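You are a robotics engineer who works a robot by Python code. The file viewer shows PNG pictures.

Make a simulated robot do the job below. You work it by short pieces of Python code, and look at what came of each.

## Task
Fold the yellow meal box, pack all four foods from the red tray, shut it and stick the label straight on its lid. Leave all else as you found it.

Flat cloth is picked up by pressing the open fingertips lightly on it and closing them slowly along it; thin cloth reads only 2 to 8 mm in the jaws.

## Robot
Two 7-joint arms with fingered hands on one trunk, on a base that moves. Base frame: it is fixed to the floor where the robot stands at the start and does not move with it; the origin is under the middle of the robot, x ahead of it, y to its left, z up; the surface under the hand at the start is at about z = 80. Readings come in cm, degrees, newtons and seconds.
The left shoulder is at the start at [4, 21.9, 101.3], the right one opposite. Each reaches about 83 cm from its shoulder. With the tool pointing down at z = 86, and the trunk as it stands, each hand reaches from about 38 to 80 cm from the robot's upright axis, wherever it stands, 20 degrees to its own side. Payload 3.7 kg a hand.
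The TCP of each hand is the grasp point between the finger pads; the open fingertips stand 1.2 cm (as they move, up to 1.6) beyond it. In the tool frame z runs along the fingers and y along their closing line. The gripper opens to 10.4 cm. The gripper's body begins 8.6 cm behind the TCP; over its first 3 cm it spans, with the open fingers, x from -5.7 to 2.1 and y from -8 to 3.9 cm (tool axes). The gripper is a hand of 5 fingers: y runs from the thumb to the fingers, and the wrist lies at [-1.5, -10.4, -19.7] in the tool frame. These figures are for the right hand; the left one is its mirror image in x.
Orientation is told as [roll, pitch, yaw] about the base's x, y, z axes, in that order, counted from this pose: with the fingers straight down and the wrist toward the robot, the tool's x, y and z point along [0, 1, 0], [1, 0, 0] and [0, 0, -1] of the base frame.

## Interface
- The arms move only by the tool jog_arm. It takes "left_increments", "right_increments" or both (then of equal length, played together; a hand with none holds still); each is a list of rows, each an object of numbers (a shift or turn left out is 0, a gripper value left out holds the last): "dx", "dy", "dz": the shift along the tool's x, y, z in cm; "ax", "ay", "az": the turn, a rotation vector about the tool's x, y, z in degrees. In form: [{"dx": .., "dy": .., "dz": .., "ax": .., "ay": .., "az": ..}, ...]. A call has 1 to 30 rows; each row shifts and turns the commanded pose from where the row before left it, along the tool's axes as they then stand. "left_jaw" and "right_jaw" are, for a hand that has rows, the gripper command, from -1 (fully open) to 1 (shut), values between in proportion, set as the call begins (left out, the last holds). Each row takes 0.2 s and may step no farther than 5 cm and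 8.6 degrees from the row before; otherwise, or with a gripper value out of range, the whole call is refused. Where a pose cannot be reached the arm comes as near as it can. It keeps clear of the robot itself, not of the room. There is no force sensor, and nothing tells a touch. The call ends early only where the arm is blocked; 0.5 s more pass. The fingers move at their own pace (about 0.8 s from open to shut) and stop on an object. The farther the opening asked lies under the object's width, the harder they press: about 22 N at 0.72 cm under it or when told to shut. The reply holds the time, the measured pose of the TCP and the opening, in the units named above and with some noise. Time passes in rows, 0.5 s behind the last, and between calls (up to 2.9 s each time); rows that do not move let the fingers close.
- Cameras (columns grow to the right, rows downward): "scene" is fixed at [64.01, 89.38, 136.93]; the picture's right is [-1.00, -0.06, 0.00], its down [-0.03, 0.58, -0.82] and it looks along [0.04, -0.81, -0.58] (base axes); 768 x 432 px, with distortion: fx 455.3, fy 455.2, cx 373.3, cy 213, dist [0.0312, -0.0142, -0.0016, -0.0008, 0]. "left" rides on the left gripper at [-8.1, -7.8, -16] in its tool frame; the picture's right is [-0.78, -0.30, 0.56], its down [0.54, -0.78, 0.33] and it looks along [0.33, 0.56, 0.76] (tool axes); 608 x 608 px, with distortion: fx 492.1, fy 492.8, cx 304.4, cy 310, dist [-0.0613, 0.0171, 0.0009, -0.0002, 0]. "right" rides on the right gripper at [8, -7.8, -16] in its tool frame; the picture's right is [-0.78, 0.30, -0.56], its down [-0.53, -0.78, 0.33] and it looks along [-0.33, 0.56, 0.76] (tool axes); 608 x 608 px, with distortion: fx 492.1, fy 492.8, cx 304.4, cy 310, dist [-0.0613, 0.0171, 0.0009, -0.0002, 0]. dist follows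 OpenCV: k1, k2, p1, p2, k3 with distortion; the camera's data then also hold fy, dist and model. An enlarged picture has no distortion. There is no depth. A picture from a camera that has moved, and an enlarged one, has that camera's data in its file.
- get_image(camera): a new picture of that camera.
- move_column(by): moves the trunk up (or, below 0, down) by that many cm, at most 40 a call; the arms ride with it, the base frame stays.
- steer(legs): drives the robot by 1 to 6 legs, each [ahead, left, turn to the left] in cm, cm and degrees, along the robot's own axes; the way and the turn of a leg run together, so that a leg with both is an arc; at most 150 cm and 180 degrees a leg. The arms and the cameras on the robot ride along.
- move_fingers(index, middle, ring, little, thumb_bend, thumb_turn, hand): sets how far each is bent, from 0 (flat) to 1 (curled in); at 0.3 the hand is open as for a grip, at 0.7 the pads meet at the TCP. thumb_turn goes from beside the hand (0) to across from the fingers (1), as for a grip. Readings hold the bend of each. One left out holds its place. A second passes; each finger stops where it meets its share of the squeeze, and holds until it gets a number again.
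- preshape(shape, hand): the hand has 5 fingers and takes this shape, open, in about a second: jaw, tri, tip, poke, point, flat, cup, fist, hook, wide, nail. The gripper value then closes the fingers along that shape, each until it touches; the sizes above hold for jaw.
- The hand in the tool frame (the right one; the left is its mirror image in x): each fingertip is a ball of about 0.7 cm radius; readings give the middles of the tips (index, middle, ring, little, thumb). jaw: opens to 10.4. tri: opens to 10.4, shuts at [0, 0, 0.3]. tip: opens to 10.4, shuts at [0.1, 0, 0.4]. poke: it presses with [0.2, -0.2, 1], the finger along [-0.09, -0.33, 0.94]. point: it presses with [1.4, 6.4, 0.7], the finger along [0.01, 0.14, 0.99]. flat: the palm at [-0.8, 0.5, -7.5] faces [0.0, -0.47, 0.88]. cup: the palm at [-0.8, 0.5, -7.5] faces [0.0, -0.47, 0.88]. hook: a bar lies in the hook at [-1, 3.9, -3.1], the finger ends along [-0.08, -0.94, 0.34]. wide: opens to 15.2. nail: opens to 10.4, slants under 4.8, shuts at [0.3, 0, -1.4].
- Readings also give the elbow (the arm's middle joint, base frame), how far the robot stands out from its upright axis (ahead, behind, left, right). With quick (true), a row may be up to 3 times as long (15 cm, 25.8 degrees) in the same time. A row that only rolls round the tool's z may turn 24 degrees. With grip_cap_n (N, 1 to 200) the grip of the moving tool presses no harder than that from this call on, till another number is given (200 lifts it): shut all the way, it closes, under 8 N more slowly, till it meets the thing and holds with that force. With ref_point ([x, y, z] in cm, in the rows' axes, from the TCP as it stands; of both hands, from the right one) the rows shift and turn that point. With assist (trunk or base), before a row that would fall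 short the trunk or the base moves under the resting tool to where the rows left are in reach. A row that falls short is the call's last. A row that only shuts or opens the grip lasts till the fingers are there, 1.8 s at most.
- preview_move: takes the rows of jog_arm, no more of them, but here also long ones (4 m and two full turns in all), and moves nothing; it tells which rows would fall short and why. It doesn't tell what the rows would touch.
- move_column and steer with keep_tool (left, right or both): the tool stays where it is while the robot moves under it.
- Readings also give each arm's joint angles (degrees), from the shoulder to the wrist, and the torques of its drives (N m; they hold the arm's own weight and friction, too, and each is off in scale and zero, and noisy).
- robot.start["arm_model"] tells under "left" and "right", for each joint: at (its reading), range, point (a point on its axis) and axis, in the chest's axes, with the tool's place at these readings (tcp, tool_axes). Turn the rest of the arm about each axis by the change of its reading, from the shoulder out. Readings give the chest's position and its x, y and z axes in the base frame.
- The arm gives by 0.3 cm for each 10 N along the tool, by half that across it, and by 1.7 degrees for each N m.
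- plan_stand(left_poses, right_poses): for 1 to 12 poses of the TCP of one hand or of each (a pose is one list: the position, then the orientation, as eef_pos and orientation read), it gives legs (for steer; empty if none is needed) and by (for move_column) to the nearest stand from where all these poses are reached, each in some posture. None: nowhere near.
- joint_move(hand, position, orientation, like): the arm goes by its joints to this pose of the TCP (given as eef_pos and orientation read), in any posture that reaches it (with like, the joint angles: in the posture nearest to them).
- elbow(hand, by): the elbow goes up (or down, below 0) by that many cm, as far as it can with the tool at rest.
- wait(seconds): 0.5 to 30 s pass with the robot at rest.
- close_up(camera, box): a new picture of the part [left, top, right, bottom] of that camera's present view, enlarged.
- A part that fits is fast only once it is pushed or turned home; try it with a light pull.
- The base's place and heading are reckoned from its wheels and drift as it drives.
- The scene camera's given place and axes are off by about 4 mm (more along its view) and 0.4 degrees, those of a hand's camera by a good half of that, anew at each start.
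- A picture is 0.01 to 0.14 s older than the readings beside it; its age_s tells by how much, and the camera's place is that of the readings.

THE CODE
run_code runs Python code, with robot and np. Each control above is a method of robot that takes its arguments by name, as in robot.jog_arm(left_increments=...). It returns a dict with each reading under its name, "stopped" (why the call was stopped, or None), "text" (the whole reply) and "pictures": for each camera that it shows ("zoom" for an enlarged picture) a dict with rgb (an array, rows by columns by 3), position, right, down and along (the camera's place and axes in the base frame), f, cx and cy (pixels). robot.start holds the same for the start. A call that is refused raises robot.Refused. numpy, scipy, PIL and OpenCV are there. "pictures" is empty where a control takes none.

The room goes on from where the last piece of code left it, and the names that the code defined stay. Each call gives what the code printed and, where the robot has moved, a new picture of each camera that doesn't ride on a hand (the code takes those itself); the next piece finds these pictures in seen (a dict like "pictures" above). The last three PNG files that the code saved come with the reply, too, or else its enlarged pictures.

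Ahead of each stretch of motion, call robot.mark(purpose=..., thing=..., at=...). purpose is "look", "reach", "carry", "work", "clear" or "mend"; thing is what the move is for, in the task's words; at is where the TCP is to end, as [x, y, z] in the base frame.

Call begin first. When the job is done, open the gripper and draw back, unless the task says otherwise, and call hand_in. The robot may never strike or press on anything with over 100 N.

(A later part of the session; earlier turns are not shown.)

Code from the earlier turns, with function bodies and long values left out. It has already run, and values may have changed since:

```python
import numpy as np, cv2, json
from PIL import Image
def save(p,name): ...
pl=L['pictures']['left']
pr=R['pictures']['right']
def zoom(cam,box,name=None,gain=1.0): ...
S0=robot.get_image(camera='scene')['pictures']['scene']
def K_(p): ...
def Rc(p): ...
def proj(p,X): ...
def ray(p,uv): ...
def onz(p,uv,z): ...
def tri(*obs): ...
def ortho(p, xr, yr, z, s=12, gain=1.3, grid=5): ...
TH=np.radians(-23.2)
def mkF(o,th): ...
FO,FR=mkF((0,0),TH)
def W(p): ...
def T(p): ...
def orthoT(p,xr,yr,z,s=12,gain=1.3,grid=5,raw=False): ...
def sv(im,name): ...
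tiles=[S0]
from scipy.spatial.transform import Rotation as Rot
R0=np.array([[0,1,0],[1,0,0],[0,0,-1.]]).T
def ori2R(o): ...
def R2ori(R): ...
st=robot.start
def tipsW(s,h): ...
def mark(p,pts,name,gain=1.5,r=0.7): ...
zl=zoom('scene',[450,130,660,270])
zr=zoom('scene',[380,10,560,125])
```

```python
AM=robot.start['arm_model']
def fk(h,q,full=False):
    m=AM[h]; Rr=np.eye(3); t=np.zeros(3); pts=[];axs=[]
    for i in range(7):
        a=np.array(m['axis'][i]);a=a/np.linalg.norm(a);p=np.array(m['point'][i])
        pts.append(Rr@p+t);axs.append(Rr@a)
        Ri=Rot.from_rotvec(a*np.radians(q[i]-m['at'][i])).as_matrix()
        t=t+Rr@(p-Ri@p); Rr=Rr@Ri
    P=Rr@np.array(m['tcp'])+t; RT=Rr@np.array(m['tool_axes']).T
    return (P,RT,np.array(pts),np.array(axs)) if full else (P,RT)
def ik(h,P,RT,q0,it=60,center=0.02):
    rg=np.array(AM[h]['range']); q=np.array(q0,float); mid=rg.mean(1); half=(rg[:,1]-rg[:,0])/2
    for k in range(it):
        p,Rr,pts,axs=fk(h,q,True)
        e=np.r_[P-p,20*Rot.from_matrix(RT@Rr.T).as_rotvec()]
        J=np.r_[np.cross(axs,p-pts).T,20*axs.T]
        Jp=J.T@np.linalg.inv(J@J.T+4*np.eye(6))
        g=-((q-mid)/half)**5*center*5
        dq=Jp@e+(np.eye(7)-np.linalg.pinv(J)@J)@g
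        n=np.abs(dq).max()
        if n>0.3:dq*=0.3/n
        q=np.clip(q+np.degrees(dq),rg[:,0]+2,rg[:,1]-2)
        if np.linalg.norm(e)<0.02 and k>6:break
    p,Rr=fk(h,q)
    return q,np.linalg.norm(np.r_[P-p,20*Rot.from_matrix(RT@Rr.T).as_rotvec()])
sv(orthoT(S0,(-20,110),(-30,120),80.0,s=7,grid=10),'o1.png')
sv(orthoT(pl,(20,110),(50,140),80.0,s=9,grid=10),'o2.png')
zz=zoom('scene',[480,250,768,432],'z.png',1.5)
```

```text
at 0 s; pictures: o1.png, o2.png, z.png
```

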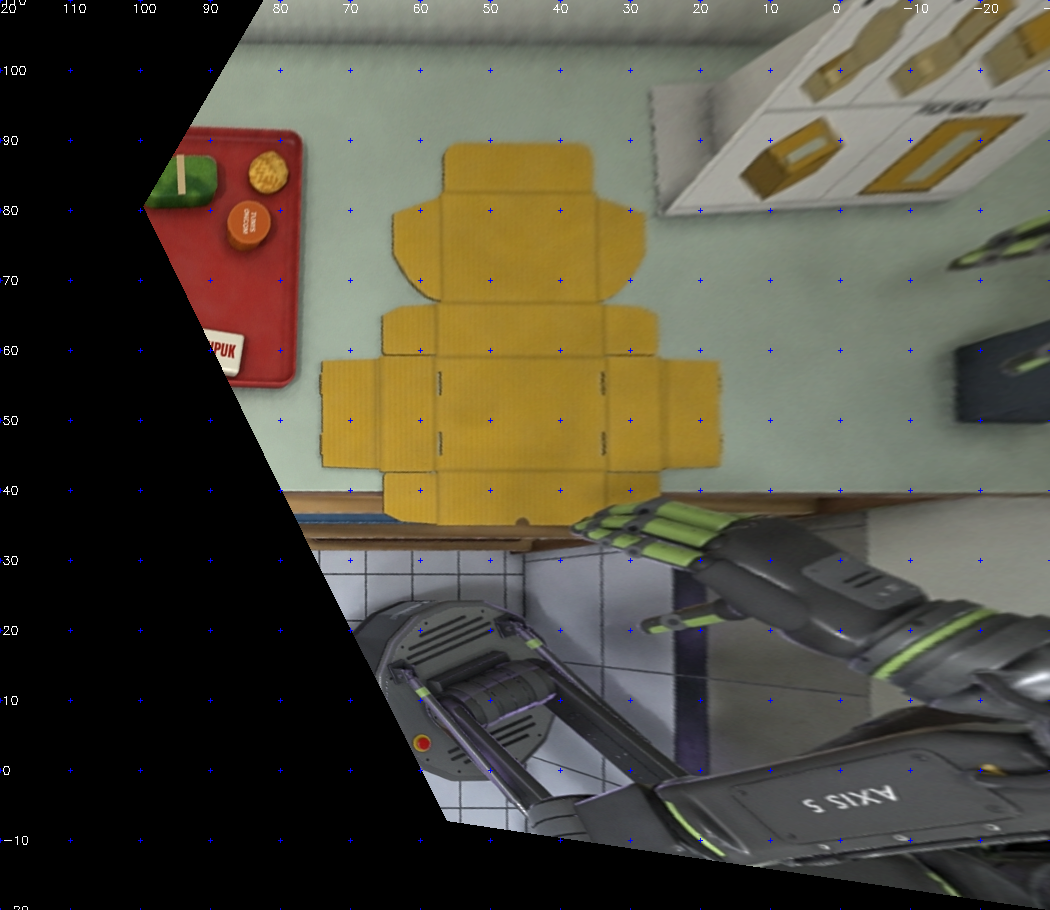

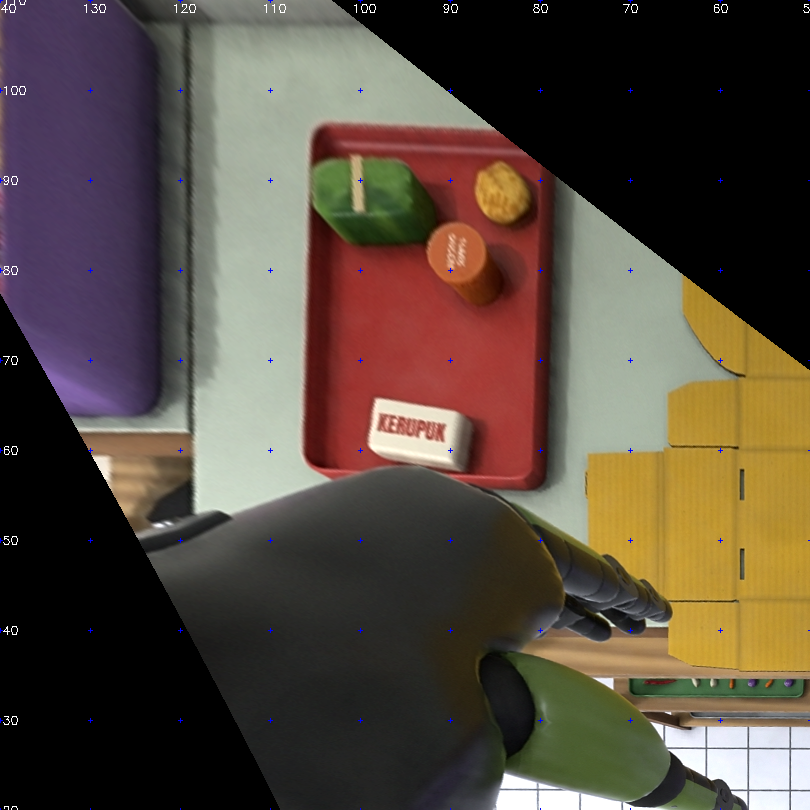

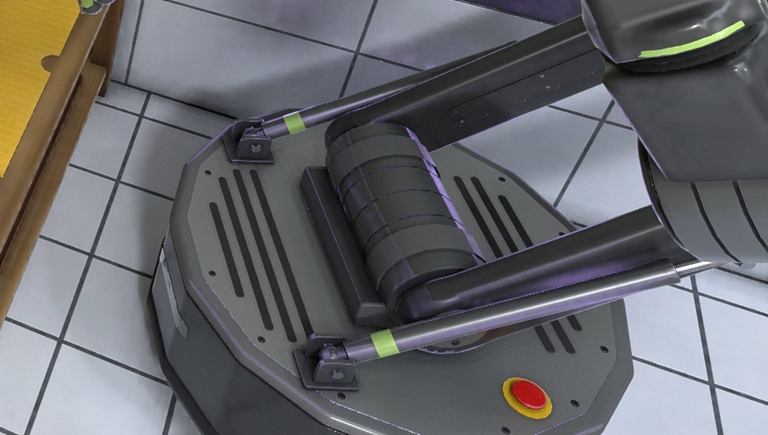

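```python
def RT_(yaw=0,tilt=0,roll=0):
    return Rot.from_euler('ZXY',[yaw,roll,-tilt],degrees=True).as_matrix()@R0
def mir(h,p):
    p=np.array(p,float)
    return p*np.array([-1,1,1]) if h=='left' else p
FLAT_TIP=np.array([-0.4,10.7,-3.2])
def pose_tip(h,tip,Rm,off): return np.array(tip,float)-Rm@mir(h,off),Rm
keys={'left':[('hold',(np.array([52,50,81.2]),RT_(-50,10))),('pinchF',(np.array([42.6,42,85]),RT_(0,0))),('lift',(np.array([36.6,42,93]),RT_(0,0))),
   ('hold2',(np.array([46,50,81.2]),RT_(-50,15))),('side',pose_tip('left',(38.5,65,78.5),RT_(-25,20),FLAT_TIP)),('jaw',(np.array([44.7,58,84]),RT_(-90,0)))],
 'right':[('front0',pose_tip('right',(37.5,42,78.8),RT_(35,20),FLAT_TIP)),('front1',pose_tip('right',(44.5,42,86),RT_(35,0),FLAT_TIP)),
   ('under',pose_tip('right',(61,37,81),RT_(65,18),FLAT_TIP)),('arc',pose_tip('right',(52,37,92),RT_(80,10),FLAT_TIP)),
   ('side',pose_tip('right',(38.5,27,78.5),RT_(25,20),FLAT_TIP)),('jaw',(np.array([44.7,33.5,84]),RT_(90,0))),('hold',(np.array([46,42,81.2]),RT_(50,15)))]}
for ur,zc in [(-3,101.2),(-7,101.2),(-11,101.2),(-5,110),(-9,110)]:
    print('stand',ur,zc)
    ch=np.array([ur+0.2,46,zc])
    for h in keys:
        q=np.array(AM[h]['at'])
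        for n,(P,Rm) in keys[h]:
            q,e=ik(h,P-ch,Rm,q,it=150)
            pts=fk(h,q,True)[2]+ch
            print('  ',h,n,np.round(q).astype(int),round(e,2),'elbow',np.round(pts[3]),'wrist',np.round(pts[5]))
```

```text
stand -3 101.2
   left hold [ 53  24 -41  96  57 -73  -2] 0.0 elbow [26. 79. 85.] wrist [44. 61. 99.]
   left pinchF [  71    7  -64  107   37 -112   75] 0.01 elbow [31. 70. 92.] wrist [ 32.  44. 105.]
   left lift [  96   10  -73  114   65 -111   95] 0.01 elbow [ 32.  71. 105.] wrist [ 26.  44. 113.]
   left hold2 [ 78  45 -83 113  62 -43  26] 0.0 elbow [24. 89. 97.] wrist [37. 63. 98.]
   left side [ 25  90 -69 142 -15 -34  85] 2.26 elbow [  3.  99. 100.] wrist [16. 78. 86.]
   left jaw [ 76  42 -65  92 105 -78 -43] 0.0 elbow [25. 88. 96.] wrist [ 46.  68. 104.]
   right front0 [   1   45  -36  142 -162   60 -151] 4.13 elbow [ 3.  2. 78.] wrist [19. 26. 85.]
   right front1 [  51   38  -42  135 -125   96 -144] 0.01 elbow [22.  5. 86.] wrist [ 28.  29. 103.]
   right under [  54   31  -35   63  -89   68 -170] 23.71 elbow [25.  9. 86.] wrist [53. 13. 91.]
   right arc [  64   34  -31   76  -88   93 -170] 20.63 elbow [26.  7. 91.] wrist [ 50.  14. 105.]
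   right side [ -37   60    6  142 -156   38 -150] 2.42 elbow [-7. -4. 87.] wrist [16. 14. 86.]
   right jaw [  65   33  -45   89  -88   92 -170] 18.23 elbow [26.  8. 91.] wrist [ 47.  24. 104.]
   right hold [  58   39  -57  113 -122   59 -165] 0.01 elbow [23.  5. 88.] wrist [37. 29. 98.]
stand -7 101.2
   left hold [ 57  21 -41  85  59 -71  -8] 0.0 elbow [23. 78. 86.] wrist [44. 61. 99.]
   left pinchF [  65    2  -55   99   26 -112   61] 0.0 elbow [26. 67. 89.] wrist [ 32.  44. 105.]
   left lift [  91    9  -69  107   57 -112   85] 0.01 elbow [ 29.  71. 102.] wrist [ 26.  44. 113.]
   left hold2 [ 73  41 -75 104  67 -46  15] 0.0 elbow [21. 87. 94.] wrist [37. 63. 98.]
   left side [ 34  85 -71 139  -1 -33  75] 0.0 elbow [ 0. 99. 98.] wrist [16. 77. 87.]
   left jaw [ 84  38 -76  80 112 -75 -50] 0.0 elbow [23. 86. 99.] wrist [ 46.  68. 104.]
   right front0 [  16   49  -46  140 -162   57 -144] 1.1 elbow [ 4.  1. 81.] wrist [17. 26. 87.]
   right front1 [  59   41  -51  126 -122   87 -145] 0.01 elbow [19.  4. 89.] wrist [ 28.  29. 103.]
   right under [  64   23  -35   40  -89   70 -170] 27.88 elbow [24. 13. 90.] wrist [54. 13. 91.]
   right arc [  71   29  -36   59  -88   92 -170] 23.64 elbow [24. 10. 94.] wrist [ 51.  14. 105.]
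   right side [ -17   71  -13  139 -161   36 -135] 0.0 elbow [-4. -6. 91.] wrist [16. 15. 87.]
   right jaw [  70   28  -48   76  -88   92 -170] 20.83 elbow [24. 10. 93.] wrist [ 48.  24. 104.]
   right hold [  64   38  -62  104 -116   54 -169] 0.01 elbow [21.  6. 91.] wrist [37. 29. 98.]
stand -11 101.2
   left hold [ 62  17 -41  72  61 -69 -16] 0.0 elbow [21. 76. 88.] wrist [44. 61. 99.]
   left pinchF [  67    2  -54   90   26 -105   57] 0.0 elbow [23. 67. 90.] wrist [ 32.  44. 105.]
   left lift [  85    7  -63   99   49 -112   74] 0.01 elbow [ 25.  70. 100.] wrist [ 26.  44. 113.]
   left hold2 [ 68  35 -65  93  70 -50   4] 0.0 elbow [18. 84. 92.] wrist [37. 63. 98.]
   left side [ 27  78 -57 132  13 -33  60] 0.0 elbow [-2. 99. 95.] wrist [16. 77. 87.]
   left jaw [ 83  31 -71  66 109 -80 -56] 0.0 elbow [21. 83. 98.] wrist [ 46.  68. 104.]
   right front0 [  33   53  -60  133 -162   52 -135] 0.01 elbow [ 5. -0. 84.] wrist [17. 26. 87.]
   right front1 [  70   43  -63  117 -118   77 -146] 0.0 elbow [16.  4. 94.] wrist [ 28.  29. 103.]
   right under [  73   15  -31   15  -88   68 -170] 33.44 elbow [23. 17. 94.] wrist [52. 12. 90.]
   right arc [  82   21  -41   33  -88   91 -170] 28.56 elbow [23. 14. 98.] wrist [ 52.  13. 105.]
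   right side [   6   72  -32  132 -158   36 -134] 0.0 elbow [-4. -6. 91.] wrist [16. 15. 87.]
   right jaw [  76   22  -50   58  -88   91 -170] 24.12 elbow [22. 13. 95.] wrist [ 48.  24. 104.]
   right hold [  85   37  -89   93 -102   36 -170] 0.0 elbow [19.  6. 99.] wrist [37. 29. 98.]
stand -5 110
   left hold [ 46  22 -42  87  54 -63 -11] 0.0 elbow [22. 78. 91.] wrist [44. 61. 99.]
   left pinchF [  47    1  -53  102    9 -107   55] 0.0 elbow [23. 67. 89.] wrist [ 32.  44. 105.]
   left lift [  77    9  -73  114   44 -112   88] 0.01 elbow [ 30.  71. 103.] wrist [ 26.  44. 113.]
   left hold2 [ 69  42 -87 104  54 -34  23] 0.0 elbow [ 22.  88. 101.] wrist [37. 63. 98.]
   left side [ 13  76 -65 129 -27 -31  88] 0.0 elbow [  2.  98. 101.] wrist [16. 77. 87.]
   left jaw [  92   41 -105   85  125  -54  -60] 0.01 elbow [ 24.  87. 110.] wrist [ 46.  68. 104.]
   right front0 [ -10   35  -31  130 -162   44 -166] 2.74 elbow [-4.  6. 84.] wrist [17. 26. 87.]
   right front1 [  34   37  -42  129 -139   86 -154] 0.02 elbow [15.  6. 89.] wrist [ 28.  29. 103.]
   right under [  57   20  -31   33  -89   66 -170] 32.18 elbow [25. 14. 95.] wrist [54. 12. 91.]
   right arc [  59   32  -36   66  -89   85 -170] 24.88 elbow [24.  8. 97.] wrist [ 51.  14. 105.]
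   right side [ -27   52  -11  129 -162   29 -157] 0.03 elbow [-8. -1. 92.] wrist [16. 15. 87.]
   right jaw [  61   33  -53   81  -89   81 -170] 21.92 elbow [24.  8. 98.] wrist [ 48.  24. 104.]
   right hold [  56   39  -68  104 -126   43 -167] 0.01 elbow [21.  5. 96.] wrist [37. 29. 98.]
stand -9 110
   left hold [ 51  18 -43  75  58 -61 -18] 0.0 elbow [20. 76. 92.] wrist [44. 61. 99.]
   left pinchF [  51    1  -52   94   12 -101   54] 0.0 elbow [20. 67. 91.] wrist [ 32.  44. 105.]
   left lift [  70    7  -64  107   35 -112   74] 0.01 elbow [ 25.  70. 100.] wrist [ 26.  44. 113.]
   left hold2 [ 61  37 -73  94  62 -39   6] 0.0 elbow [19. 85. 98.] wrist [37. 63. 98.]
   left side [  6  70 -49 123  -7 -27  67] 0.0 elbow [-2. 97. 98.] wrist [16. 77. 87.]
   left jaw [ 82  35 -89  73 117 -64 -62] 0.0 elbow [ 22.  85. 107.] wrist [ 46.  68. 104.]
   right front0 [   2   39  -38  125 -162   43 -159] 1.95 elbow [-3.  5. 85.] wrist [17. 26. 87.]
   right front1 [  43   38  -49  120 -135   79 -154] 0.01 elbow [14.  5. 92.] wrist [ 28.  29. 103.]
   right under [  64   15  -26   14  -88   64 -170] 36.74 elbow [24. 17. 98.] wrist [51. 11. 90.]
   right arc [  69   25  -40   44  -89   85 -170] 28.66 elbow [ 23.  12. 101.] wrist [ 52.  13. 105.]
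   right side [ -14   56  -21  124 -162   29 -151] 0.0 elbow [-8. -2. 92.] wrist [16. 15. 87.]
   right jaw [  66   26  -54   65  -89   83 -170] 24.78 elbow [22. 11. 99.] wrist [ 48.  24. 104.]
   right hold [  68   37  -82   94 -117   34 -169] 0.01 elbow [ 20.   6. 100.] wrist [37. 29. 98.]
at 0 s; pictures: none, as the robot has not moved
```

```python
for ur,zc in [(-6,101.2),(-9,101.2),(-6,107)]:
    print('stand',ur,zc)
    ch=np.array([ur+0.2,46,zc])
    h='right'
    q=np.array([60,40,-50,110,55,-80,50.])
    for n,(P,Rm) in keys[h]:
        q,e=ik(h,P-ch,Rm,q,it=150)
        pts=fk(h,q,True)[2]+ch
        print('  ',h,n,np.round(q).astype(int),round(e,2),'elbow',np.round(pts[3]),'wrist',np.round(pts[5]))
import inspect
for n in ['jog_arm','joint_move','move_fingers','preshape','steer','preview_move','mark','plan_stand']:
    try: print(n,inspect.signature(getattr(robot,n)))
    except Exception as e: print(n,e)
print(W([-8,46,0]))
```

```text
stand -6 101.2
   right front0 [ 27  55 -60 142  10 -55  49] 0.0 elbow [ 8. -1. 84.] wrist [17. 26. 87.]
   right front1 [ 64  45 -57 128  60 -84  39] 0.0 elbow [20.  3. 92.] wrist [ 28.  29. 103.]
   right under [ 61  33 -50  58 103 -62 -61] 0.0 elbow [23.  8. 89.] wrist [51. 14. 90.]
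   right arc [ 73  40 -52  71 106 -83 -53] 0.0 elbow [23.  5. 95.] wrist [ 49.  13. 105.]
   right side [ 15  85 -52 140  -1 -34  73] 0.0 elbow [ 0. -7. 97.] wrist [16. 15. 87.]
   right jaw [ 76  38 -63  83 104 -81 -47] 0.0 elbow [24.  6. 96.] wrist [ 46.  23. 104.]
   right hold [ 68  40 -69 106  64 -50  15] 0.0 elbow [22.  5. 92.] wrist [37. 29. 98.]
stand -9 101.2
   right front0 [ 30  54 -59 136  15 -53  46] 0.0 elbow [ 6. -1. 84.] wrist [17. 26. 87.]
   right front1 [ 65  43 -58 122  60 -81  35] 0.0 elbow [18.  4. 92.] wrist [ 28.  29. 103.]
   right under [ 65  26 -49  43 104 -65 -68] 0.0 elbow [22. 11. 90.] wrist [51. 14. 90.]
   right arc [ 76  34 -52  59 105 -85 -58] 0.0 elbow [22.  7. 96.] wrist [ 49.  13. 105.]
   right side [ 12  79 -44 136  11 -34  60] 0.0 elbow [-2. -7. 94.] wrist [16. 15. 87.]
   right jaw [ 78  33 -63  74 103 -83 -52] 0.0 elbow [22.  8. 96.] wrist [ 46.  23. 104.]
   right hold [ 69  37 -68  99  68 -49   9] 0.0 elbow [20.  6. 93.] wrist [37. 29. 98.]
stand -6 107
   right front0 [ 19  53 -62 134   0 -47  50] 0.0 elbow [ 6. -0. 88.] wrist [17. 26. 87.]
   right front1 [ 56  46 -60 128  51 -77  38] 0.0 elbow [18.  2. 95.] wrist [ 28.  29. 103.]
   right under [ 58  31 -53  51 107 -58 -70] 0.0 elbow [22.  9. 93.] wrist [51. 14. 90.]
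   right arc [ 68  41 -55  71 107 -77 -58] 0.0 elbow [22.  4. 99.] wrist [ 49.  13. 105.]
   right side [-12  71 -30 132  -3 -30  60] 0.0 elbow [-3. -6. 96.] wrist [16. 15. 87.]
   right jaw [ 71  38 -66  83 102 -75 -51] 0.0 elbow [23.  6. 99.] wrist [ 46.  23. 104.]
   right hold [ 62  40 -71 104  59 -44  13] 0.0 elbow [21.  5. 95.] wrist [37. 29. 98.]
jog_arm (**given)
joint_move (**given)
move_fingers (**given)
preshape (**given)
steer (**given)
preview_move (**given)
mark (**given)
plan_stand (**given)
[10.77 45.43  0.  ]
at 0 s; pictures: none, as the robot has not moved
```

```python
ST=robot.start
def leg_to(uv,head=0.0):
    x,y,hd=ST['robot x, y, heading']
    tgt=W([uv[0],uv[1],0])[:2]; th=np.radians(np.degrees(TH)+head-hd)
    c,s=np.cos(np.radians(hd)),np.sin(np.radians(hd))
    d=np.array([[c,s],[-s,c]])@(tgt-np.array([x,y]))
    V=np.eye(2) if abs(th)<1e-3 else np.array([[np.sin(th),-(1-np.cos(th))],[1-np.cos(th),np.sin(th)]])/th
    a=np.linalg.solve(V,d)
    return [float(a[0]),float(a[1]),float(np.degrees(th))]
lg=leg_to((-7,46)); print(lg)
set0={'left':pl,'right':pr,'st':robot.start}
robot.mark(purpose='reach',thing='yellow meal box',at=[float(x) for x in W([48,38,96.6])])
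ST=robot.steer(legs=[lg]); print(ST['text'])
pl=robot.get_image(camera='left')['pictures']['left']; pr=robot.get_image(camera='right')['pictures']['right']
set1={'left':pl,'right':pr,'st':ST}
save(pl,'l.png'); save(pr,'r.png')
```

```text
[2.364759348243219, 47.001513411714974, -23.099999999999998]
clock: 3.1
left_eef_pos: [68.57, 61.65, 96.79]
left_orientation: [0.0, 0.2, -23.3]
left_gripper_width: 10.37
left_shape: jaw
left_bend: [0.3, 0.3, 0.3, 0.3, 0.3, 0.97]
left_fingertips: [[-0.59, 5.84, 0.34], [1.09, 5.9, 0.39], [2.76, 6.07, 0.05], [4.31, 5.77, -1.91], [-0.03, -5.89, 0.19]]
left_joint angles: [58.0, 60.0, -13.6, 109.0, 65.9, -107.5, 24.4]
left_joint torques: [9.43, 6.03, 5.29, 1.07, -0.38, 0.75, 0.07]
left_elbow: [48.36, 82.47, 94.41]
right_eef_pos: [59.06, 15.92, 96.57]
right_orientation: [0.0, 0.0, -23.2]
right_gripper_width: 10.37
right_shape: jaw
right_bend: [0.3, 0.3, 0.3, 0.3, 0.3, 0.97]
right_fingertips: [[0.61, 5.77, 0.31], [-1.09, 5.86, 0.38], [-2.79, 5.86, -0.01], [-4.3, 5.75, -1.93], [0.02, -5.9, 0.18]]
right_joint angles: [94.0, 25.2, -66.9, 93.0, -119.4, 98.2, -120.4]
right_joint torques: [12.38, -0.43, 5.67, -0.75, -0.68, -0.72, -0.05]
right_elbow: [28.74, 0.76, 104.1]
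trunk travel left (down, up): [-25.0, 22.1]
robot x, y, heading: [11.71, 45.02, -23.6]
stands out: [62.6, 41.9, 56.9, 41.1]
chest position: [11.96, 45.03, 101.29]
chest axes: [[0.9188, -0.3946, -0.0014], [0.3946, 0.9188, -0.0005], [0.0015, -0.0001, 1.0]]
at 3 s; pictures: scene, l.png, r.png
```

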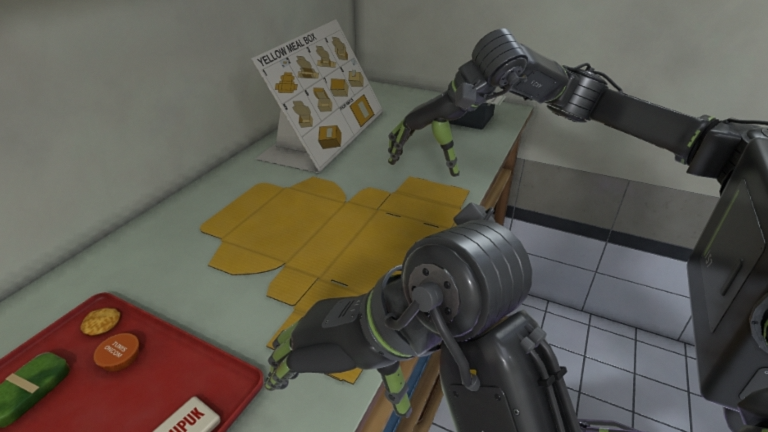

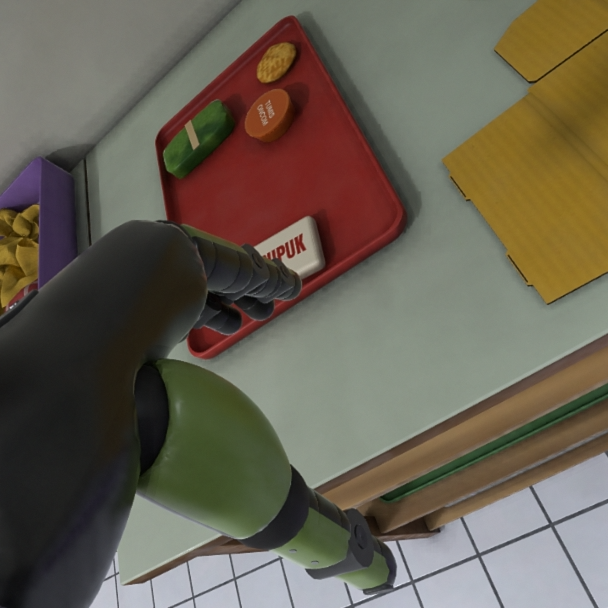

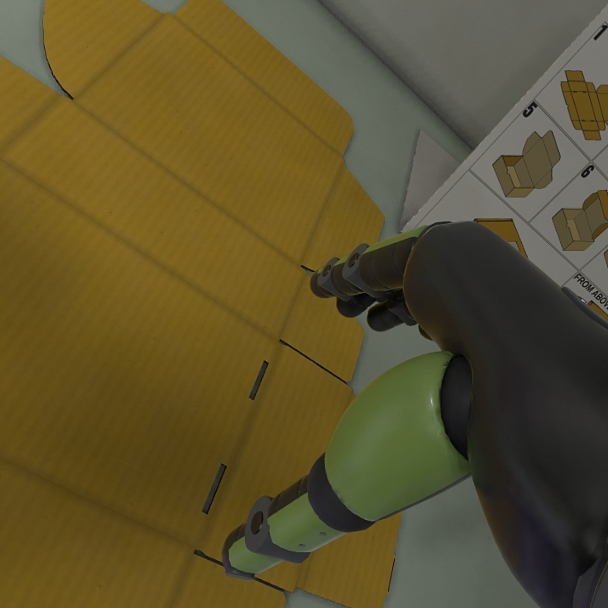

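```python
feat=[(89.0,56.2),(89.0,36.3),(82.0,57.2),(82.0,35.2),(79.2,64.1),(79.2,28.3),(66.7,57.5),(66.7,34.6),(64.9,65.6),(64.9,26.5),(59.1,58.1),(59.1,34.0),(59.0,65.8),(59.0,26.2),
      (58.3,74.2),(58.3,17.8),(43.2,74.2),(43.2,17.6),(42.5,58.1),(42.5,33.8),(42.5,65.8),(42.5,26),(56.6,57.5),(53.4,57.5),(48.1,57.4),(44.9,57.4),(56.6,34.3),(53.4,34.3),(48.1,34.2),(44.9,34.2),(35.6,45.7),(36.8,65.4)]
s=20
def prep(im):
    f=im.astype(np.float32)+5
    g=np.log(f[...,0]+f[...,1]); c=(f[...,0]-f[...,2])/(f[...,0]+f[...,2])
    return cv2.GaussianBlur((c+0.7*g).astype(np.float32),(0,0),2)
obsv=[]
for i,(u,v) in enumerate(feat):
    tp=prep(orthoT(tiles,(u-1.3,u+1.3),(v-1.3,v+1.3),80.2,s=s,grid=0,gain=1))
    for si,se in enumerate([set0,set1]):
        for h in ['left','right']:
            p=se[h]; uv=proj(p,W([u,v,80.2]))[0]
            if not(25<uv[0]<583 and 25<uv[1]<583): continue
            im=prep(orthoT(p,(u-3.3,u+3.3),(v-3.3,v+3.3),80.2,s=s,grid=0,gain=1))
            r=cv2.matchTemplate(im,tp,cv2.TM_CCOEFF_NORMED); _,mx,_,loc=cv2.minMaxLoc(r)
            du=-(loc[1]/s-2); dv=-(loc[0]/s-2)
            if mx>0.8:
                obsv.append((i,si,h,proj(p,W([u+du,v+dv,80.2]))[0])); print(i,(u,v),si,h,round(mx,2),round(du,2),round(dv,2))
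```

```text
1 (89.0, 36.3) 0 right 0.99 1.4 -0.85
1 (89.0, 36.3) 1 right 0.99 1.45 -1.7
3 (82.0, 35.2) 0 right 0.97 1.2 -0.95
3 (82.0, 35.2) 1 right 1.0 1.25 -1.65
5 (79.2, 28.3) 0 right 0.97 1.2 -0.85
5 (79.2, 28.3) 1 right 0.99 1.2 -1.55
6 (66.7, 57.5) 0 left 0.95 1.25 -0.1
6 (66.7, 57.5) 1 right 0.99 1.2 -1.45
7 (66.7, 34.6) 0 right 0.98 1.0 -0.8
7 (66.7, 34.6) 1 right 0.93 1.05 -1.2
8 (64.9, 65.6) 0 left 0.93 1.2 0.25
8 (64.9, 65.6) 1 left 0.97 1.15 -0.75
9 (64.9, 26.5) 0 right 0.98 0.95 -0.7
9 (64.9, 26.5) 1 right 0.87 0.75 -1.35
10 (59.1, 58.1) 0 left 0.92 1.0 -0.15
11 (59.1, 34.0) 0 right 0.98 0.9 -0.65
11 (59.1, 34.0) 1 right 0.98 1.05 -1.25
12 (59.0, 65.8) 0 left 0.91 1.05 0.2
12 (59.0, 65.8) 1 left 0.97 1.0 -0.75
13 (59.0, 26.2) 0 right 0.97 0.9 -0.65
13 (59.0, 26.2) 1 right 0.95 1.0 -1.15
14 (58.3, 74.2) 0 left 0.93 1.05 0.5
14 (58.3, 74.2) 1 left 0.97 1.0 -0.5
15 (58.3, 17.8) 0 right 0.98 0.9 -0.65
16 (43.2, 74.2) 1 left 0.98 0.7 -0.4
18 (42.5, 58.1) 0 left 0.95 0.65 -0.0
19 (42.5, 33.8) 1 right 0.95 1.0 -0.9
22 (56.6, 57.5) 0 left 0.98 0.9 -0.0
23 (53.4, 57.5) 0 left 0.99 0.9 0.05
24 (48.1, 57.4) 0 left 0.99 0.7 0.1
25 (44.9, 57.4) 0 left 0.99 0.7 0.1
26 (56.6, 34.3) 1 right 0.99 1.05 -1.15
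27 (53.4, 34.3) 1 right 0.99 1.0 -1.1
28 (48.1, 34.2) 1 right 0.99 1.05 -1.0
29 (44.9, 34.2) 1 right 0.99 0.95 -0.95
30 (35.6, 45.7) 0 left 0.98 0.6 0.05
31 (36.8, 65.4) 0 left 0.91 -0.25 -2.0
at 3 s; pictures: none, as the robot has not moved
```

```python
from scipy.optimize import least_squares
ob=[o for o in obsv if o[0]!=31]
ids=sorted(set(o[0] for o in ob))
def adj(p,d,odo=None):
    q=dict(p); M=Rc(p)
    M2=Rot.from_rotvec(np.radians(d[3:6])).as_matrix()@M
    pos=np.array(p['position'])+M.T@d[:3]
    if odo is not None:
        Rz=Rot.from_euler('z',odo[2],degrees=True).as_matrix(); c=np.array([60,20,0.])
        pos=Rz@(pos-c)+c+np.array([odo[0],odo[1],0]); M2=M2@Rz.T
    q['position']=pos; q['right'],q['down'],q['along']=M2
    return q
sc_uv={i:proj(S0,W([*feat[i],80.2]))[0] for i in ids}
def unpack(x): return x[0],x[1:7],{'left':x[7:13],'right':x[13:19]},x[19:22],x[22:].reshape(-1,2)
def res(x):
    z,ds,dh,odo,F=unpack(x); r=[]
    P={i:W([*F[k],z]) for k,i in enumerate(ids)}
    Sx=adj(S0,ds,odo)
    for i in ids: r+=list((proj(Sx,P[i])[0]-sc_uv[i])/0.4)
    cams={(si,h):adj([set0,set1][si][h],dh[h],odo if si==0 else None) for si in (0,1) for h in dh}
    for i,si,h,uv in ob: r+=list((proj(cams[si,h],P[i])[0]-uv)/1.2)
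    r+=[(z-80.2)/0.5]+list(ds/np.array([.3,.3,.6,.3,.3,.3]))
    for h in dh: r+=list(dh[h]/np.array([.17,.17,.3,.2,.2,.2]))
    r+=list(odo/np.array([1,1,.7]))
    return np.array(r)
x0=np.r_[80.2,np.zeros(21),np.array([feat[i] for i in ids]).ravel()]
so=least_squares(res,x0,loss='soft_l1')
z,ds,dh,odo,F=unpack(so.x)
cov=np.linalg.inv(so.jac.T@so.jac)
print('z',z,np.sqrt(cov[0,0]),'scene',ds,dh,'odo',odo,'rms',np.sqrt(np.mean(so.fun**2)))
for k,i in enumerate(ids): print(feat[i],F[k])
CAL={'scene':ds,'left':dh['left'],'right':dh['right'],'odo':odo}
def cal(p,cam): return adj(p,CAL[cam],CAL['odo'] if cam=='scene' else None)
sv(orthoT([cal(t,'scene') for t in tiles],(30,95),(10,80),z,s=15),'o1.png')
```

```text
z 80.2626215490419 0.2907689416823021 scene [-0.12 -0.01 -0.15 -0.24  0.15 -0.33] {'left': array([ 0.07, -0.03,  0.14,  0.09, -0.21,  0.04]), 'right': array([-0.03,  0.02, -0.55,  0.04,  0.23,  0.05])} odo [-0.08 -0.56 -0.08] rms 0.4414107490547756
(89.0, 36.3) [90.21 34.99]
(82.0, 35.2) [83.09 33.9 ]
(79.2, 28.3) [80.22 27.02]
(66.7, 57.5) [67.66 56.52]
(66.7, 34.6) [67.55 33.54]
(64.9, 65.6) [65.77 64.83]
(64.9, 26.5) [65.63 25.39]
(59.1, 58.1) [59.94 57.23]
(59.1, 34.0) [59.83 33.02]
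(59.0, 65.8) [59.81 65.04]
(59.0, 26.2) [59.71 25.19]
(58.3, 74.2) [59.1  73.56]
(58.3, 17.8) [58.98 16.7 ]
(43.2, 74.2) [43.87 73.65]
(42.5, 58.1) [43.18 57.39]
(42.5, 33.8) [43.12 33.05]
(56.6, 57.5) [57.38 56.71]
(53.4, 57.5) [54.16 56.74]
(48.1, 57.4) [48.79 56.7 ]
(44.9, 57.4) [45.58 56.72]
(56.6, 34.3) [57.35 33.35]
(53.4, 34.3) [54.1 33.4]
(48.1, 34.2) [48.79 33.37]
(44.9, 34.2) [45.51 33.42]
(35.6, 45.7) [36.23 45.08]
at 3 s; pictures: o1.png
```

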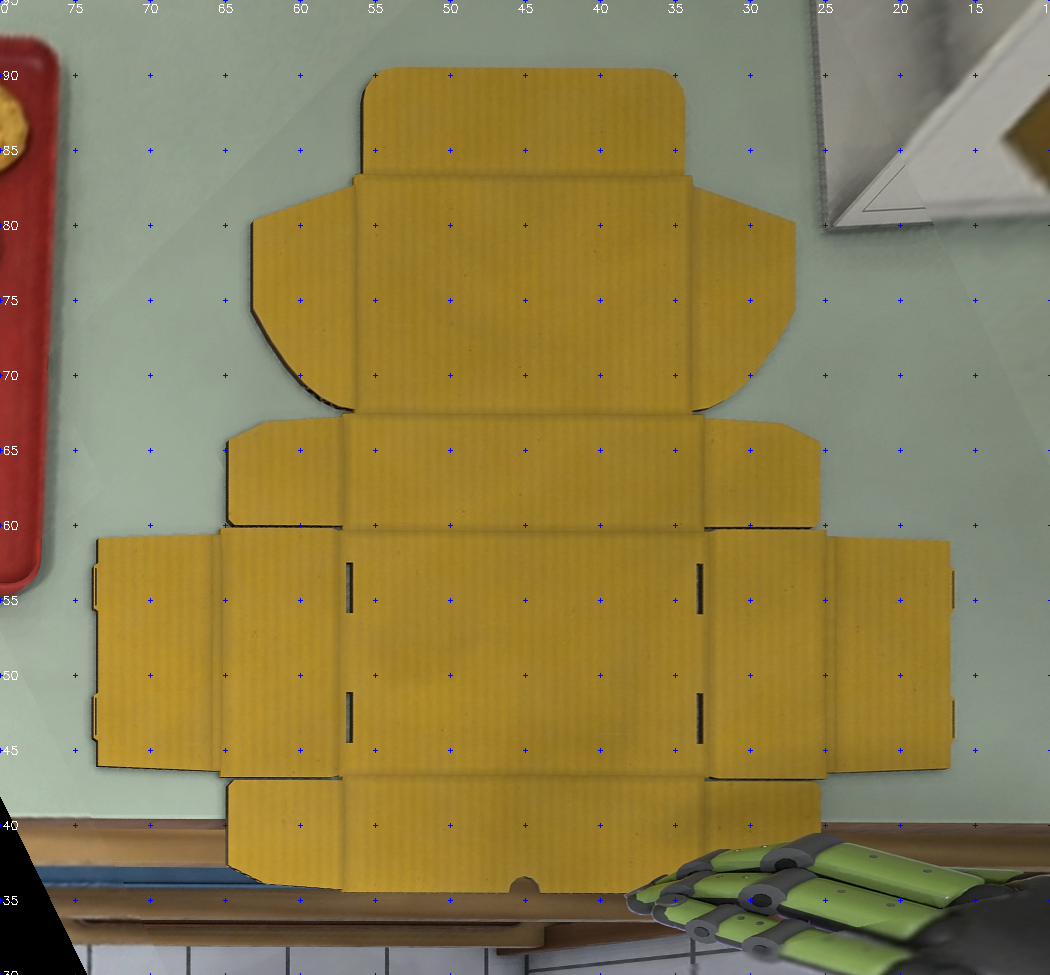

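```python
lib=r'''
ZT=80.05
A_,B_,H_,HO,RG,HI,LD,LW,TK=8.17,12.25,7.75,8.0,0.6,7.7,15.8,11.1,7.2
BOX=dict(u=51.45,v=45.05,yaw=0.0,z=ZT+0.1,pitch=0,roll=0,F=0,K=0,L=0,T=0,eFL=0,eFR=0,eKL=0,eKR=0,dL=0,dR=0,oL=0,oR=0,iL=0,iR=0)
def Hm(R=np.eye(3),t=(0,0,0)):
    M=np.eye(4);M[:3,:3]=R;M[:3,3]=t;return M
def Rz(a): return Rot.from_euler('z',a,degrees=True).as_matrix()
def Ry(a): return Rot.from_euler('y',a,degrees=True).as_matrix()
def Rx(a): return Rot.from_euler('x',a,degrees=True).as_matrix()
def child(M,org,dirang,fold): return M@Hm(Rz(dirang)@Ry(-fold),(org[0],org[1],0))
def panels(b):
    M=Hm(Rz(b['yaw'])@Ry(b['pitch'])@Rx(b['roll']),(b['u'],b['v'],b['z'])); P={}
    def rect(l,w,w2=None):
        w2=w if w2 is None else w2
        return [(0,-w),(l,-w2),(l,w2),(0,w)]
    P['floor']=(M,[(-A_,-B_),(A_,-B_),(A_,B_),(-A_,B_)])
    MF=child(M,(-A_,0),180,b['F']);MK=child(M,(A_,0),0,b['K'])
    P['F']=(MF,rect(H_,12.05));P['K']=(MK,rect(H_,12.05))
    for nm,Mw,sg in [('eFL',MF,-1),('eFR',MF,1),('eKL',MK,1),('eKR',MK,-1)]:
        P[nm]=(child(Mw,(0,sg*12.05),sg*90,b[nm]),[(x,-sg*t) for x,t in [(0,.3),(7.4,.3),(7.75,.65),(7.75,6.1),(5.3,7.25),(0,7.65)]])
    ML=child(MK,(H_,0),0,b['L']);P['L']=(ML,rect(LD,LW))
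    P['T']=(child(ML,(LD,0),0,b['T']),[(0,-10.8),(5.3,-10.8),(6.7,-10.2),(TK,-8.8),(TK,8.8),(6.7,10.2),(5.3,10.8),(0,10.8)])
    for nm,sg in [('dL',1),('dR',-1)]:
        P[nm]=(child(ML,(0,sg*LW),sg*90,b[nm]),[(x,-sg*t) for x,t in [(0,.25),(1.7,.65),(3.3,1.8),(5.1,3.8),(7,6.9),(7,12.8),(0,15.2)]])
    for s_,sg in [('L',1),('R',-1)]:
        Mo=child(M,(0,sg*B_),sg*90,b['o'+s_]);P['o'+s_]=(Mo,rect(HO,8.3))
        Mr=child(Mo,(HO,0),0,b['i'+s_]/2);Mi=child(Mr,(RG,0),0,b['i'+s_]/2);P['i'+s_]=(Mi,rect(HI,7.85,7.6))
    return P
def ppt(b,nm,x,y,z=0): return (panels(b)[nm][0]@np.array([x,y,z,1]))[:3]
def pverts(M,poly): return np.array([(M@np.array([x,y,0,1]))[:3] for x,y in poly])
def pdist(M,poly,X):
    l=(X-M[:3,3])@M[:3,:3]; pl_=np.array(poly,float); a=pl_; e=np.roll(pl_,-1,0)-pl_
    d=l[:,None,:2]-a[None]; t=np.clip((d*e).sum(2)/(e*e).sum(1),0,1)
    de=np.linalg.norm(d-t[...,None]*e,axis=2).min(1)
    cr=e[None,:,0]*d[...,1]-e[None,:,1]*d[...,0]; ins=(cr>=0).all(1)|(cr<=0).all(1)
    return np.hypot(np.where(ins,0,de),l[:,2])-0.1
KN=np.array([[1.8,2.6,-7.8],[-0.4,2.95,-7.6],[-2.6,2.6,-7.8],[-4.8,1.9,-8.3]])
JAW_O=np.array([[0.6,5.85,0.3],[-1.1,5.9,0.4],[-2.8,5.95,0],[-4.3,5.75,-1.9],[0,-5.9,0.2]])
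JAW_S=np.array([[0.6,0.7,0.4],[-1.1,0.7,0.4],[-2.7,0.8,0],[-4.2,1,-1.2],[0,-0.8,0.3]])
def jaw_tips(w): f=w/10.4; return JAW_S+(JAW_O-JAW_S)*f
def hand_spheres(tips):
    S=[];N=[]
    def seg(a,b,r0,r1,n,nm):
        for t in np.linspace(0,1,n): S.append([*(np.array(a)+(np.array(b)-np.array(a))*t),r0+(r1-r0)*t]);N.append(nm)
    for i,nm in enumerate(['index','middle','ring','little']):
        k=KN[i];t=np.array(tips[i]);d=t-k;D=np.linalg.norm(d);e=d/D
        n=np.array([0,e[2],-e[1]]);n/=np.linalg.norm(n)
        hgt=np.sqrt(max(0.0,4.42**2-(D/2)**2))*0.85
        pip=k+d/2+n*hgt; dip=k+d*0.8+n*hgt*0.6
        seg(k,pip,1.0,0.9,5,nm+'_p');seg(pip,dip,0.9,0.8,3,nm+'_m');seg(dip,(dip+t)/2,0.8,0.72,2,nm+'_d');seg(t,t,0.7,0.7,1,nm+'_tip')
        seg(k,np.array([k[0]*0.75-0.4,-4.3,-11.6]),1.3,1.7,6,'palm')
    tb=np.array([1.0,-3.0,-8.8]);t=np.array(tips[4]);d=t-tb
    seg(tb,tb+d*0.42,1.6,1.3,4,'thumb_p');seg(tb+d*0.42,tb+d*0.88,1.0,0.9,5,'thumb_m');seg(t,t,0.75,0.75,1,'thumb_tip')
    seg([-1.5,-6.2,-14.0],[-1.5,-8,-16.4],3.8,4.4,2,'flange');seg([-1.5,-10.4,-19.7],[-1.5,-10.4,-19.7],6.2,6.2,1,'wrist')
    seg([8.4,-8.4,-17],[8.4,-8.4,-17],2.8,2.8,1,'camera')
    return np.array(S),N
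def hand_world(h,P,Rm,tips):
    S,N=hand_spheres(tips); return np.array(P)+mir(h,S[:,:3])@Rm.T,S[:,3],N
UE=40.3
def clear(h,P,Rm,tips,b,lim=1.0):
    X,r,N=hand_world(h,P,Rm,tips); out={}
    for nm,(M,poly) in panels(b).items():
        d=pdist(M,poly,X)-r;i=d.argmin()
        if d[i]<lim: out[nm]=(N[i],round(float(d[i]),1))
    d=np.where(X[:,0]>UE,X[:,2]-ZT,np.hypot(UE-X[:,0],np.maximum(X[:,2]-ZT,0)))-r;i=d.argmin()
    if d[i]<lim: out['table']=(N[i],round(float(d[i]),1))
    return out
def hh(a,b):
    X,r,N=hand_world(*a);Y,s,M=hand_world(*b);d=np.linalg.norm(X[:,None]-Y[None],axis=2)-r[:,None]-s[None]
    i,j=np.unravel_index(d.argmin(),d.shape);return round(float(d[i,j]),1),N[i],M[j]
def meas(h,s=None):
    s=s or ST
    return T(s[h+'_eef_pos']),FR.T@ori2R(s[h+'_orientation'])
def rtips(h,s=None): s=s or ST; return mir(h,np.array(s[h+'_fingertips']))
def tipsT(h,s=None):
    s=s or ST;P,Rm=meas(h,s);return P+np.array(s[h+'_fingertips'])@Rm.T
def ytr(Rm):
    e=Rot.from_matrix(Rm@R0.T).as_euler('ZXY',degrees=True);return np.array([e[0],-e[2],e[1]])
def status():
    print('t',ST['clock'],'stopped',ST['stopped'])
    for h in ['left','right']:
        P,Rm=meas(h);eP=P-CMD[h][0];eR=np.degrees(Rot.from_matrix(Rm@CMD[h][1].T).as_rotvec())
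        print(h,'P',P,'ytr',np.round(ytr(Rm),1),'err',eP,np.round(eR,1),'w',ST[h+'_gripper_width'],'q',np.round(ST[h+'_joint angles']).astype(int),'tau',ST[h+'_joint torques'])
        print('   tips',np.round(tipsT(h),2).tolist(),'bend',ST[h+'_bend'])
def sync(h=None):
    for k in ([h] if h else ['left','right']): CMD[k]=meas(k)
def slerp(Ra,Rb,t): return Ra@Rot.from_rotvec(Rot.from_matrix(Ra.T@Rb).as_rotvec()*t).as_matrix()
def dense(start,wps,step,ang):
    pts=[start];ts=[0.];cur=start
    for w in wps:
        st_=w[2] if len(w)>2 else step
        d=np.linalg.norm(np.array(w[0])-cur[0]);a=np.degrees(np.linalg.norm(Rot.from_matrix(cur[1].T@w[1]).as_rotvec()))
        ts.append(ts[-1]+max(d/st_,a/ang,1e-6));cur=(np.array(w[0],float),w[1]);pts.append(cur)
    return pts,np.array(ts)
def sample(pts,ts,n):
    out=[]
    for t in np.linspace(0,ts[-1],n+1)[1:]:
        k=min(max(np.searchsorted(ts,t)-1,0),len(ts)-2);f=(t-ts[k])/(ts[k+1]-ts[k])
        out.append((pts[k][0]+(pts[k+1][0]-pts[k][0])*f,slerp(pts[k][1],pts[k+1][1],f)))
    return out
def torows(start,poses):
    rows=[];p,Rm=start
    for P,Rn in poses:
        d=Rm.T@(P-p);a=np.degrees(Rot.from_matrix(Rm.T@Rn).as_rotvec())
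        rows.append(dict(zip(['dx','dy','dz','ax','ay','az'],[float(x) for x in np.r_[d,a]])));p,Rm=P,Rn
    return rows
def plan(left=None,right=None,step=3.0,ang=7.5):
    D={h:dense(CMD[h],w,step,ang) for h,w in [('left',left),('right',right)] if w is not None}
    n=max(1,int(np.ceil(max(d[1][-1] for d in D.values())-1e-6)))
    return {h:sample(*D[h],n) for h in D}
def preview(left=None,right=None,step=3.0,ang=7.5):
    S=plan(left,right,step,ang);n=len(next(iter(S.values())))
    if n>30: S={h:[S[h][int(round(i))] for i in np.linspace(0,n-1,30)] for h in S}
    print('rows',n,robot.preview_move(**{h+'_increments':torows(CMD[h],S[h]) for h in S})['text'])
def go(left=None,right=None,lj=None,rj=None,step=3.0,ang=7.5,quiet=False,**kw):
    global ST
    S=plan(left,right,step,ang);n=len(next(iter(S.values())))
    for k in range(0,n,30):
        args={h+'_increments':torows(CMD[h],S[h][k:k+30]) for h in S}
        if lj is not None and k==0: args['left_jaw']=float(lj)
        if rj is not None and k==0: args['right_jaw']=float(rj)
        ST=robot.jog_arm(**args,**kw)
        for h in S: CMD[h]=S[h][min(k+30,n)-1]
        if ST['stopped']:
            print('STOPPED',ST['stopped']);status();sync();return False
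    if not quiet: status()
    return True
def jv(w): return float(np.clip(1-2*w/10.4,-1,1))
def mk(purpose,thing,P): robot.mark(purpose=purpose,thing=thing,at=[round(float(x),1) for x in W(P)])
def pic(cam): return cal(robot.get_image(camera=cam)['pictures'][cam],cam)
def zm(cam,box): return cal(robot.close_up(camera=cam,box=[int(x) for x in box])['pictures']['zoom'],cam)
def over(p,b=None,name=None,gain=1.4,hands=(),scale=1,only=None,pts=()):
    im=np.clip(np.asarray(p['rgb']).astype(float)*gain,0,255).astype(np.uint8).copy()
    if scale!=1: im=cv2.resize(im,None,fx=scale,fy=scale,interpolation=cv2.INTER_CUBIC)
    def line(a,b_,c):
        uv=(proj(p,W(np.linspace(a,b_,6)))+.5)*scale-.5
        for i in range(5):
            if np.abs(uv[i:i+2]).max()<5000: cv2.line(im,tuple(np.round(uv[i]*16).astype(int)),tuple(np.round(uv[i+1]*16).astype(int)),c,1,cv2.LINE_AA,4)
    if b is not None:
        for nm,(M,poly) in panels(b).items():
            if only and nm not in only: continue
            V=pverts(M,poly)
            for i in range(len(V)): line(V[i],V[(i+1)%len(V)],(0,60,255))
    sp=[(X,0.3) for X in pts]
    for h in hands:
        X,r,N=hand_world(h,*meas(h),rtips(h));sp+=list(zip(X,r))
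    for X,r in sp:
        uv=(proj(p,W(X))[0]+.5)*scale-.5;d=(W(X)-p['position'])@np.array(p['along'])
        if abs(uv[0])<5000 and d>3: cv2.circle(im,tuple(np.round(uv).astype(int)),max(1,int(scale*r*p['f']/d)),(255,0,0),1)
    if name: sv(im,name)
    return im
def triT(*obs): X,e=tri(*obs);return T(X),e
def onzT(p,uv,z): return T(onz(p,uv,z))
'''
open('lib.py','w').write(lib); exec(lib)
CMD={}; sync(); status()
over(zm('scene',[330,10,640,190]),BOX,'a.png',hands=['right'])
over(zm('scene',[200,180,620,432]),BOX,'b.png',hands=['left'])
over(pic('right'),BOX,'c.png')
```

```text
t 3.1 stopped None
left P [38.74 83.68 96.79] ytr [-0.1 -0.2  0. ] err [0. 0. 0.] [0. 0. 0.] w 10.37 q [  58   60  -14  109   66 -108   24] tau [9.43, 6.03, 5.29, 1.07, -0.38, 0.75, 0.07]
   tips [[44.58, 83.08, 96.43], [44.64, 84.76, 96.38], [44.81, 86.43, 96.72], [44.52, 87.98, 98.68], [32.85, 83.66, 96.62]] bend [0.3, 0.3, 0.3, 0.3, 0.3, 0.97]
right P [48.01 37.9  96.57] ytr [-0. -0.  0.] err [0. 0. 0.] [0. 0. 0.] w 10.37 q [  94   25  -67   93 -119   98 -120] tau [12.38, -0.43, 5.67, -0.75, -0.68, -0.72, -0.05]
   tips [[53.78, 38.51, 96.26], [53.87, 36.81, 96.19], [53.87, 35.11, 96.58], [53.76, 33.6, 98.5], [42.11, 37.92, 96.39]] bend [0.3, 0.3, 0.3, 0.3, 0.3, 0.97]
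at 3 s; pictures: a.png, b.png, c.png
```

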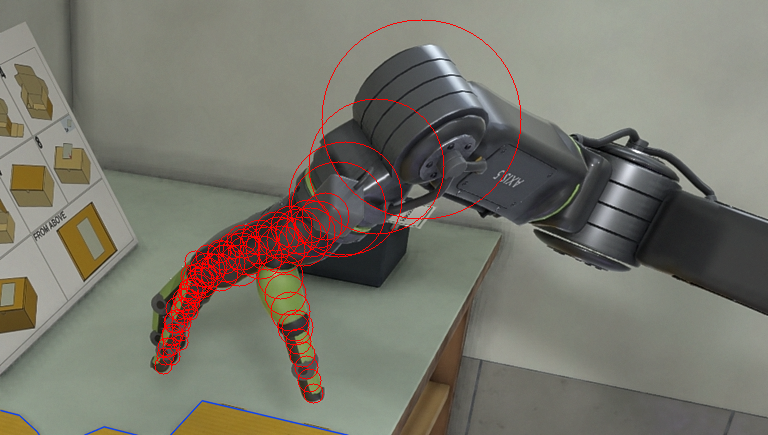

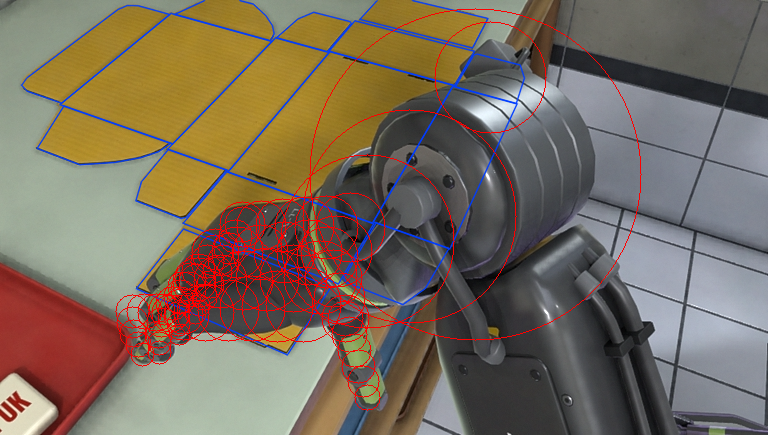

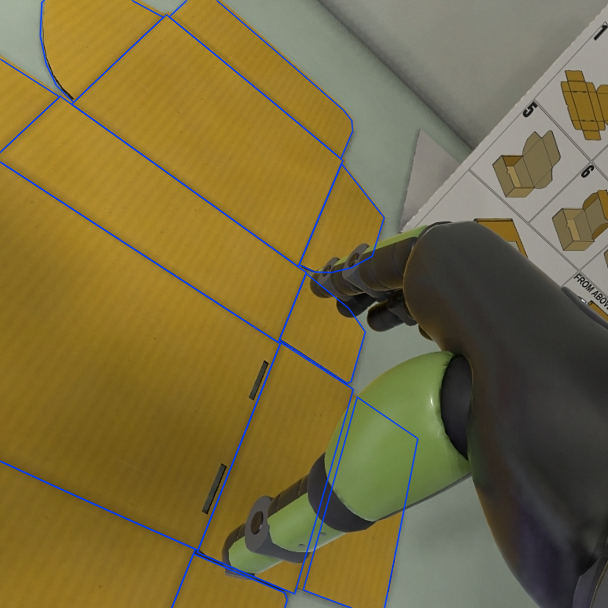

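```python
def chestT(s=None):
    s=s or ST
    return T(s['chest position']),FR.T@np.array(s['chest axes']).T
def ikT(h,P,Rm,q0=None,it=150):
    c,Rch=chestT(); q0=ST[h+'_joint angles'] if q0 is None else q0
    return ik(h,Rch.T@(np.array(P)-c),Rch.T@Rm,q0,it=it)
def fkT(h,q):
    c,Rch=chestT(); P,Rm,pts,ax=fk(h,q,True); return c+Rch@P,Rch@Rm,c+pts@Rch.T
print(fkT('right',ST['right_joint angles'])[0],meas('right')[0])
FLAT=np.array([[1.8,10.4,-3.6],[-0.4,10.7,-3.3],[-2.6,10.4,-3.6],[-4.8,9.7,-4.1],[4.5,2,-5]])
Pp,Rp=pose_tip('right',(33.5,41,88),RT_(35,12),FLAT_TIP)
q1,e=ikT('right',Pp,Rp,[45,50,-58,133,40,-68,42]); print(Pp,q1,e)
q0=np.array(ST['right_joint angles'])
for t in np.linspace(0,1,11):
    P,Rm,pts=fkT('right',q0+(q1-q0)*t)
    X,r,N=hand_world('right',P,Rm,FLAT)
    print(round(t,1),P,np.round(ytr(Rm)),'minz',round((X[:,2]-r).min(),1),'maxu',round(X[:,0].max()),clear('right',P,Rm,FLAT,BOX,3),hh(('right',P,Rm,FLAT),('left',*meas('left'),JAW_O)))
```

```text
[47.95 37.89 96.78] [48.01 37.9  96.57]
[25.24 35.71 82.65] [ 59.24  62.68 -63.27 142.    43.64 -72.65  56.02] 10.304084647595415
0.0 [47.95 37.89 96.78] [-0. -0.  0.] minz 99.4 maxu 59 {} (24.8, 'camera', 'camera')
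0.1 [43.67 45.48 95.78] [ -3. -12.  27.] minz 94.7 maxu 55 {} (26.1, 'camera', 'camera')
0.2 [38.49 50.99 98.59] [-28. -43.  48.] minz 91.9 maxu 49 {} (26.8, 'thumb_tip', 'camera')
0.3 [ 34.93  53.35 103.98] [-70. -93.  44.] minz 92.8 maxu 44 {} (24.9, 'thumb_tip', 'camera')
0.4 [ 34.55  52.59 109.46] [ -91. -122.   16.] minz 97.4 maxu 43 {} (22.3, 'middle_tip', 'camera')
0.5 [ 37.2   49.61 112.43] [ -95. -138.  -19.] minz 99.4 maxu 41 {} (18.7, 'ring_tip', 'camera')
0.6 [ 41.19  45.58 111.22] [ -86. -159.  -54.] minz 94.1 maxu 39 {} (19.0, 'ring_tip', 'camera')
0.7 [ 44.15  41.47 105.77] [-10. 115. -74.] minz 90.8 maxu 39 {} (23.0, 'middle_tip', 'camera')
0.8 [44.1  37.68 97.43] [ 36.  53. -48.] minz 90.7 maxu 44 {} (28.8, 'index_tip', 'camera')
0.9 [40.11 34.13 88.34] [ 35.  31. -19.] minz 91.1 maxu 46 {} (36.6, 'index_tip', 'camera')
1.0 [32.46 30.46 80.69] [22.  9.  0.] minz 84.9 maxu 43 {} (40.4, 'camera', 'camera')
at 3 s; pictures: none, as the robot has not moved
```

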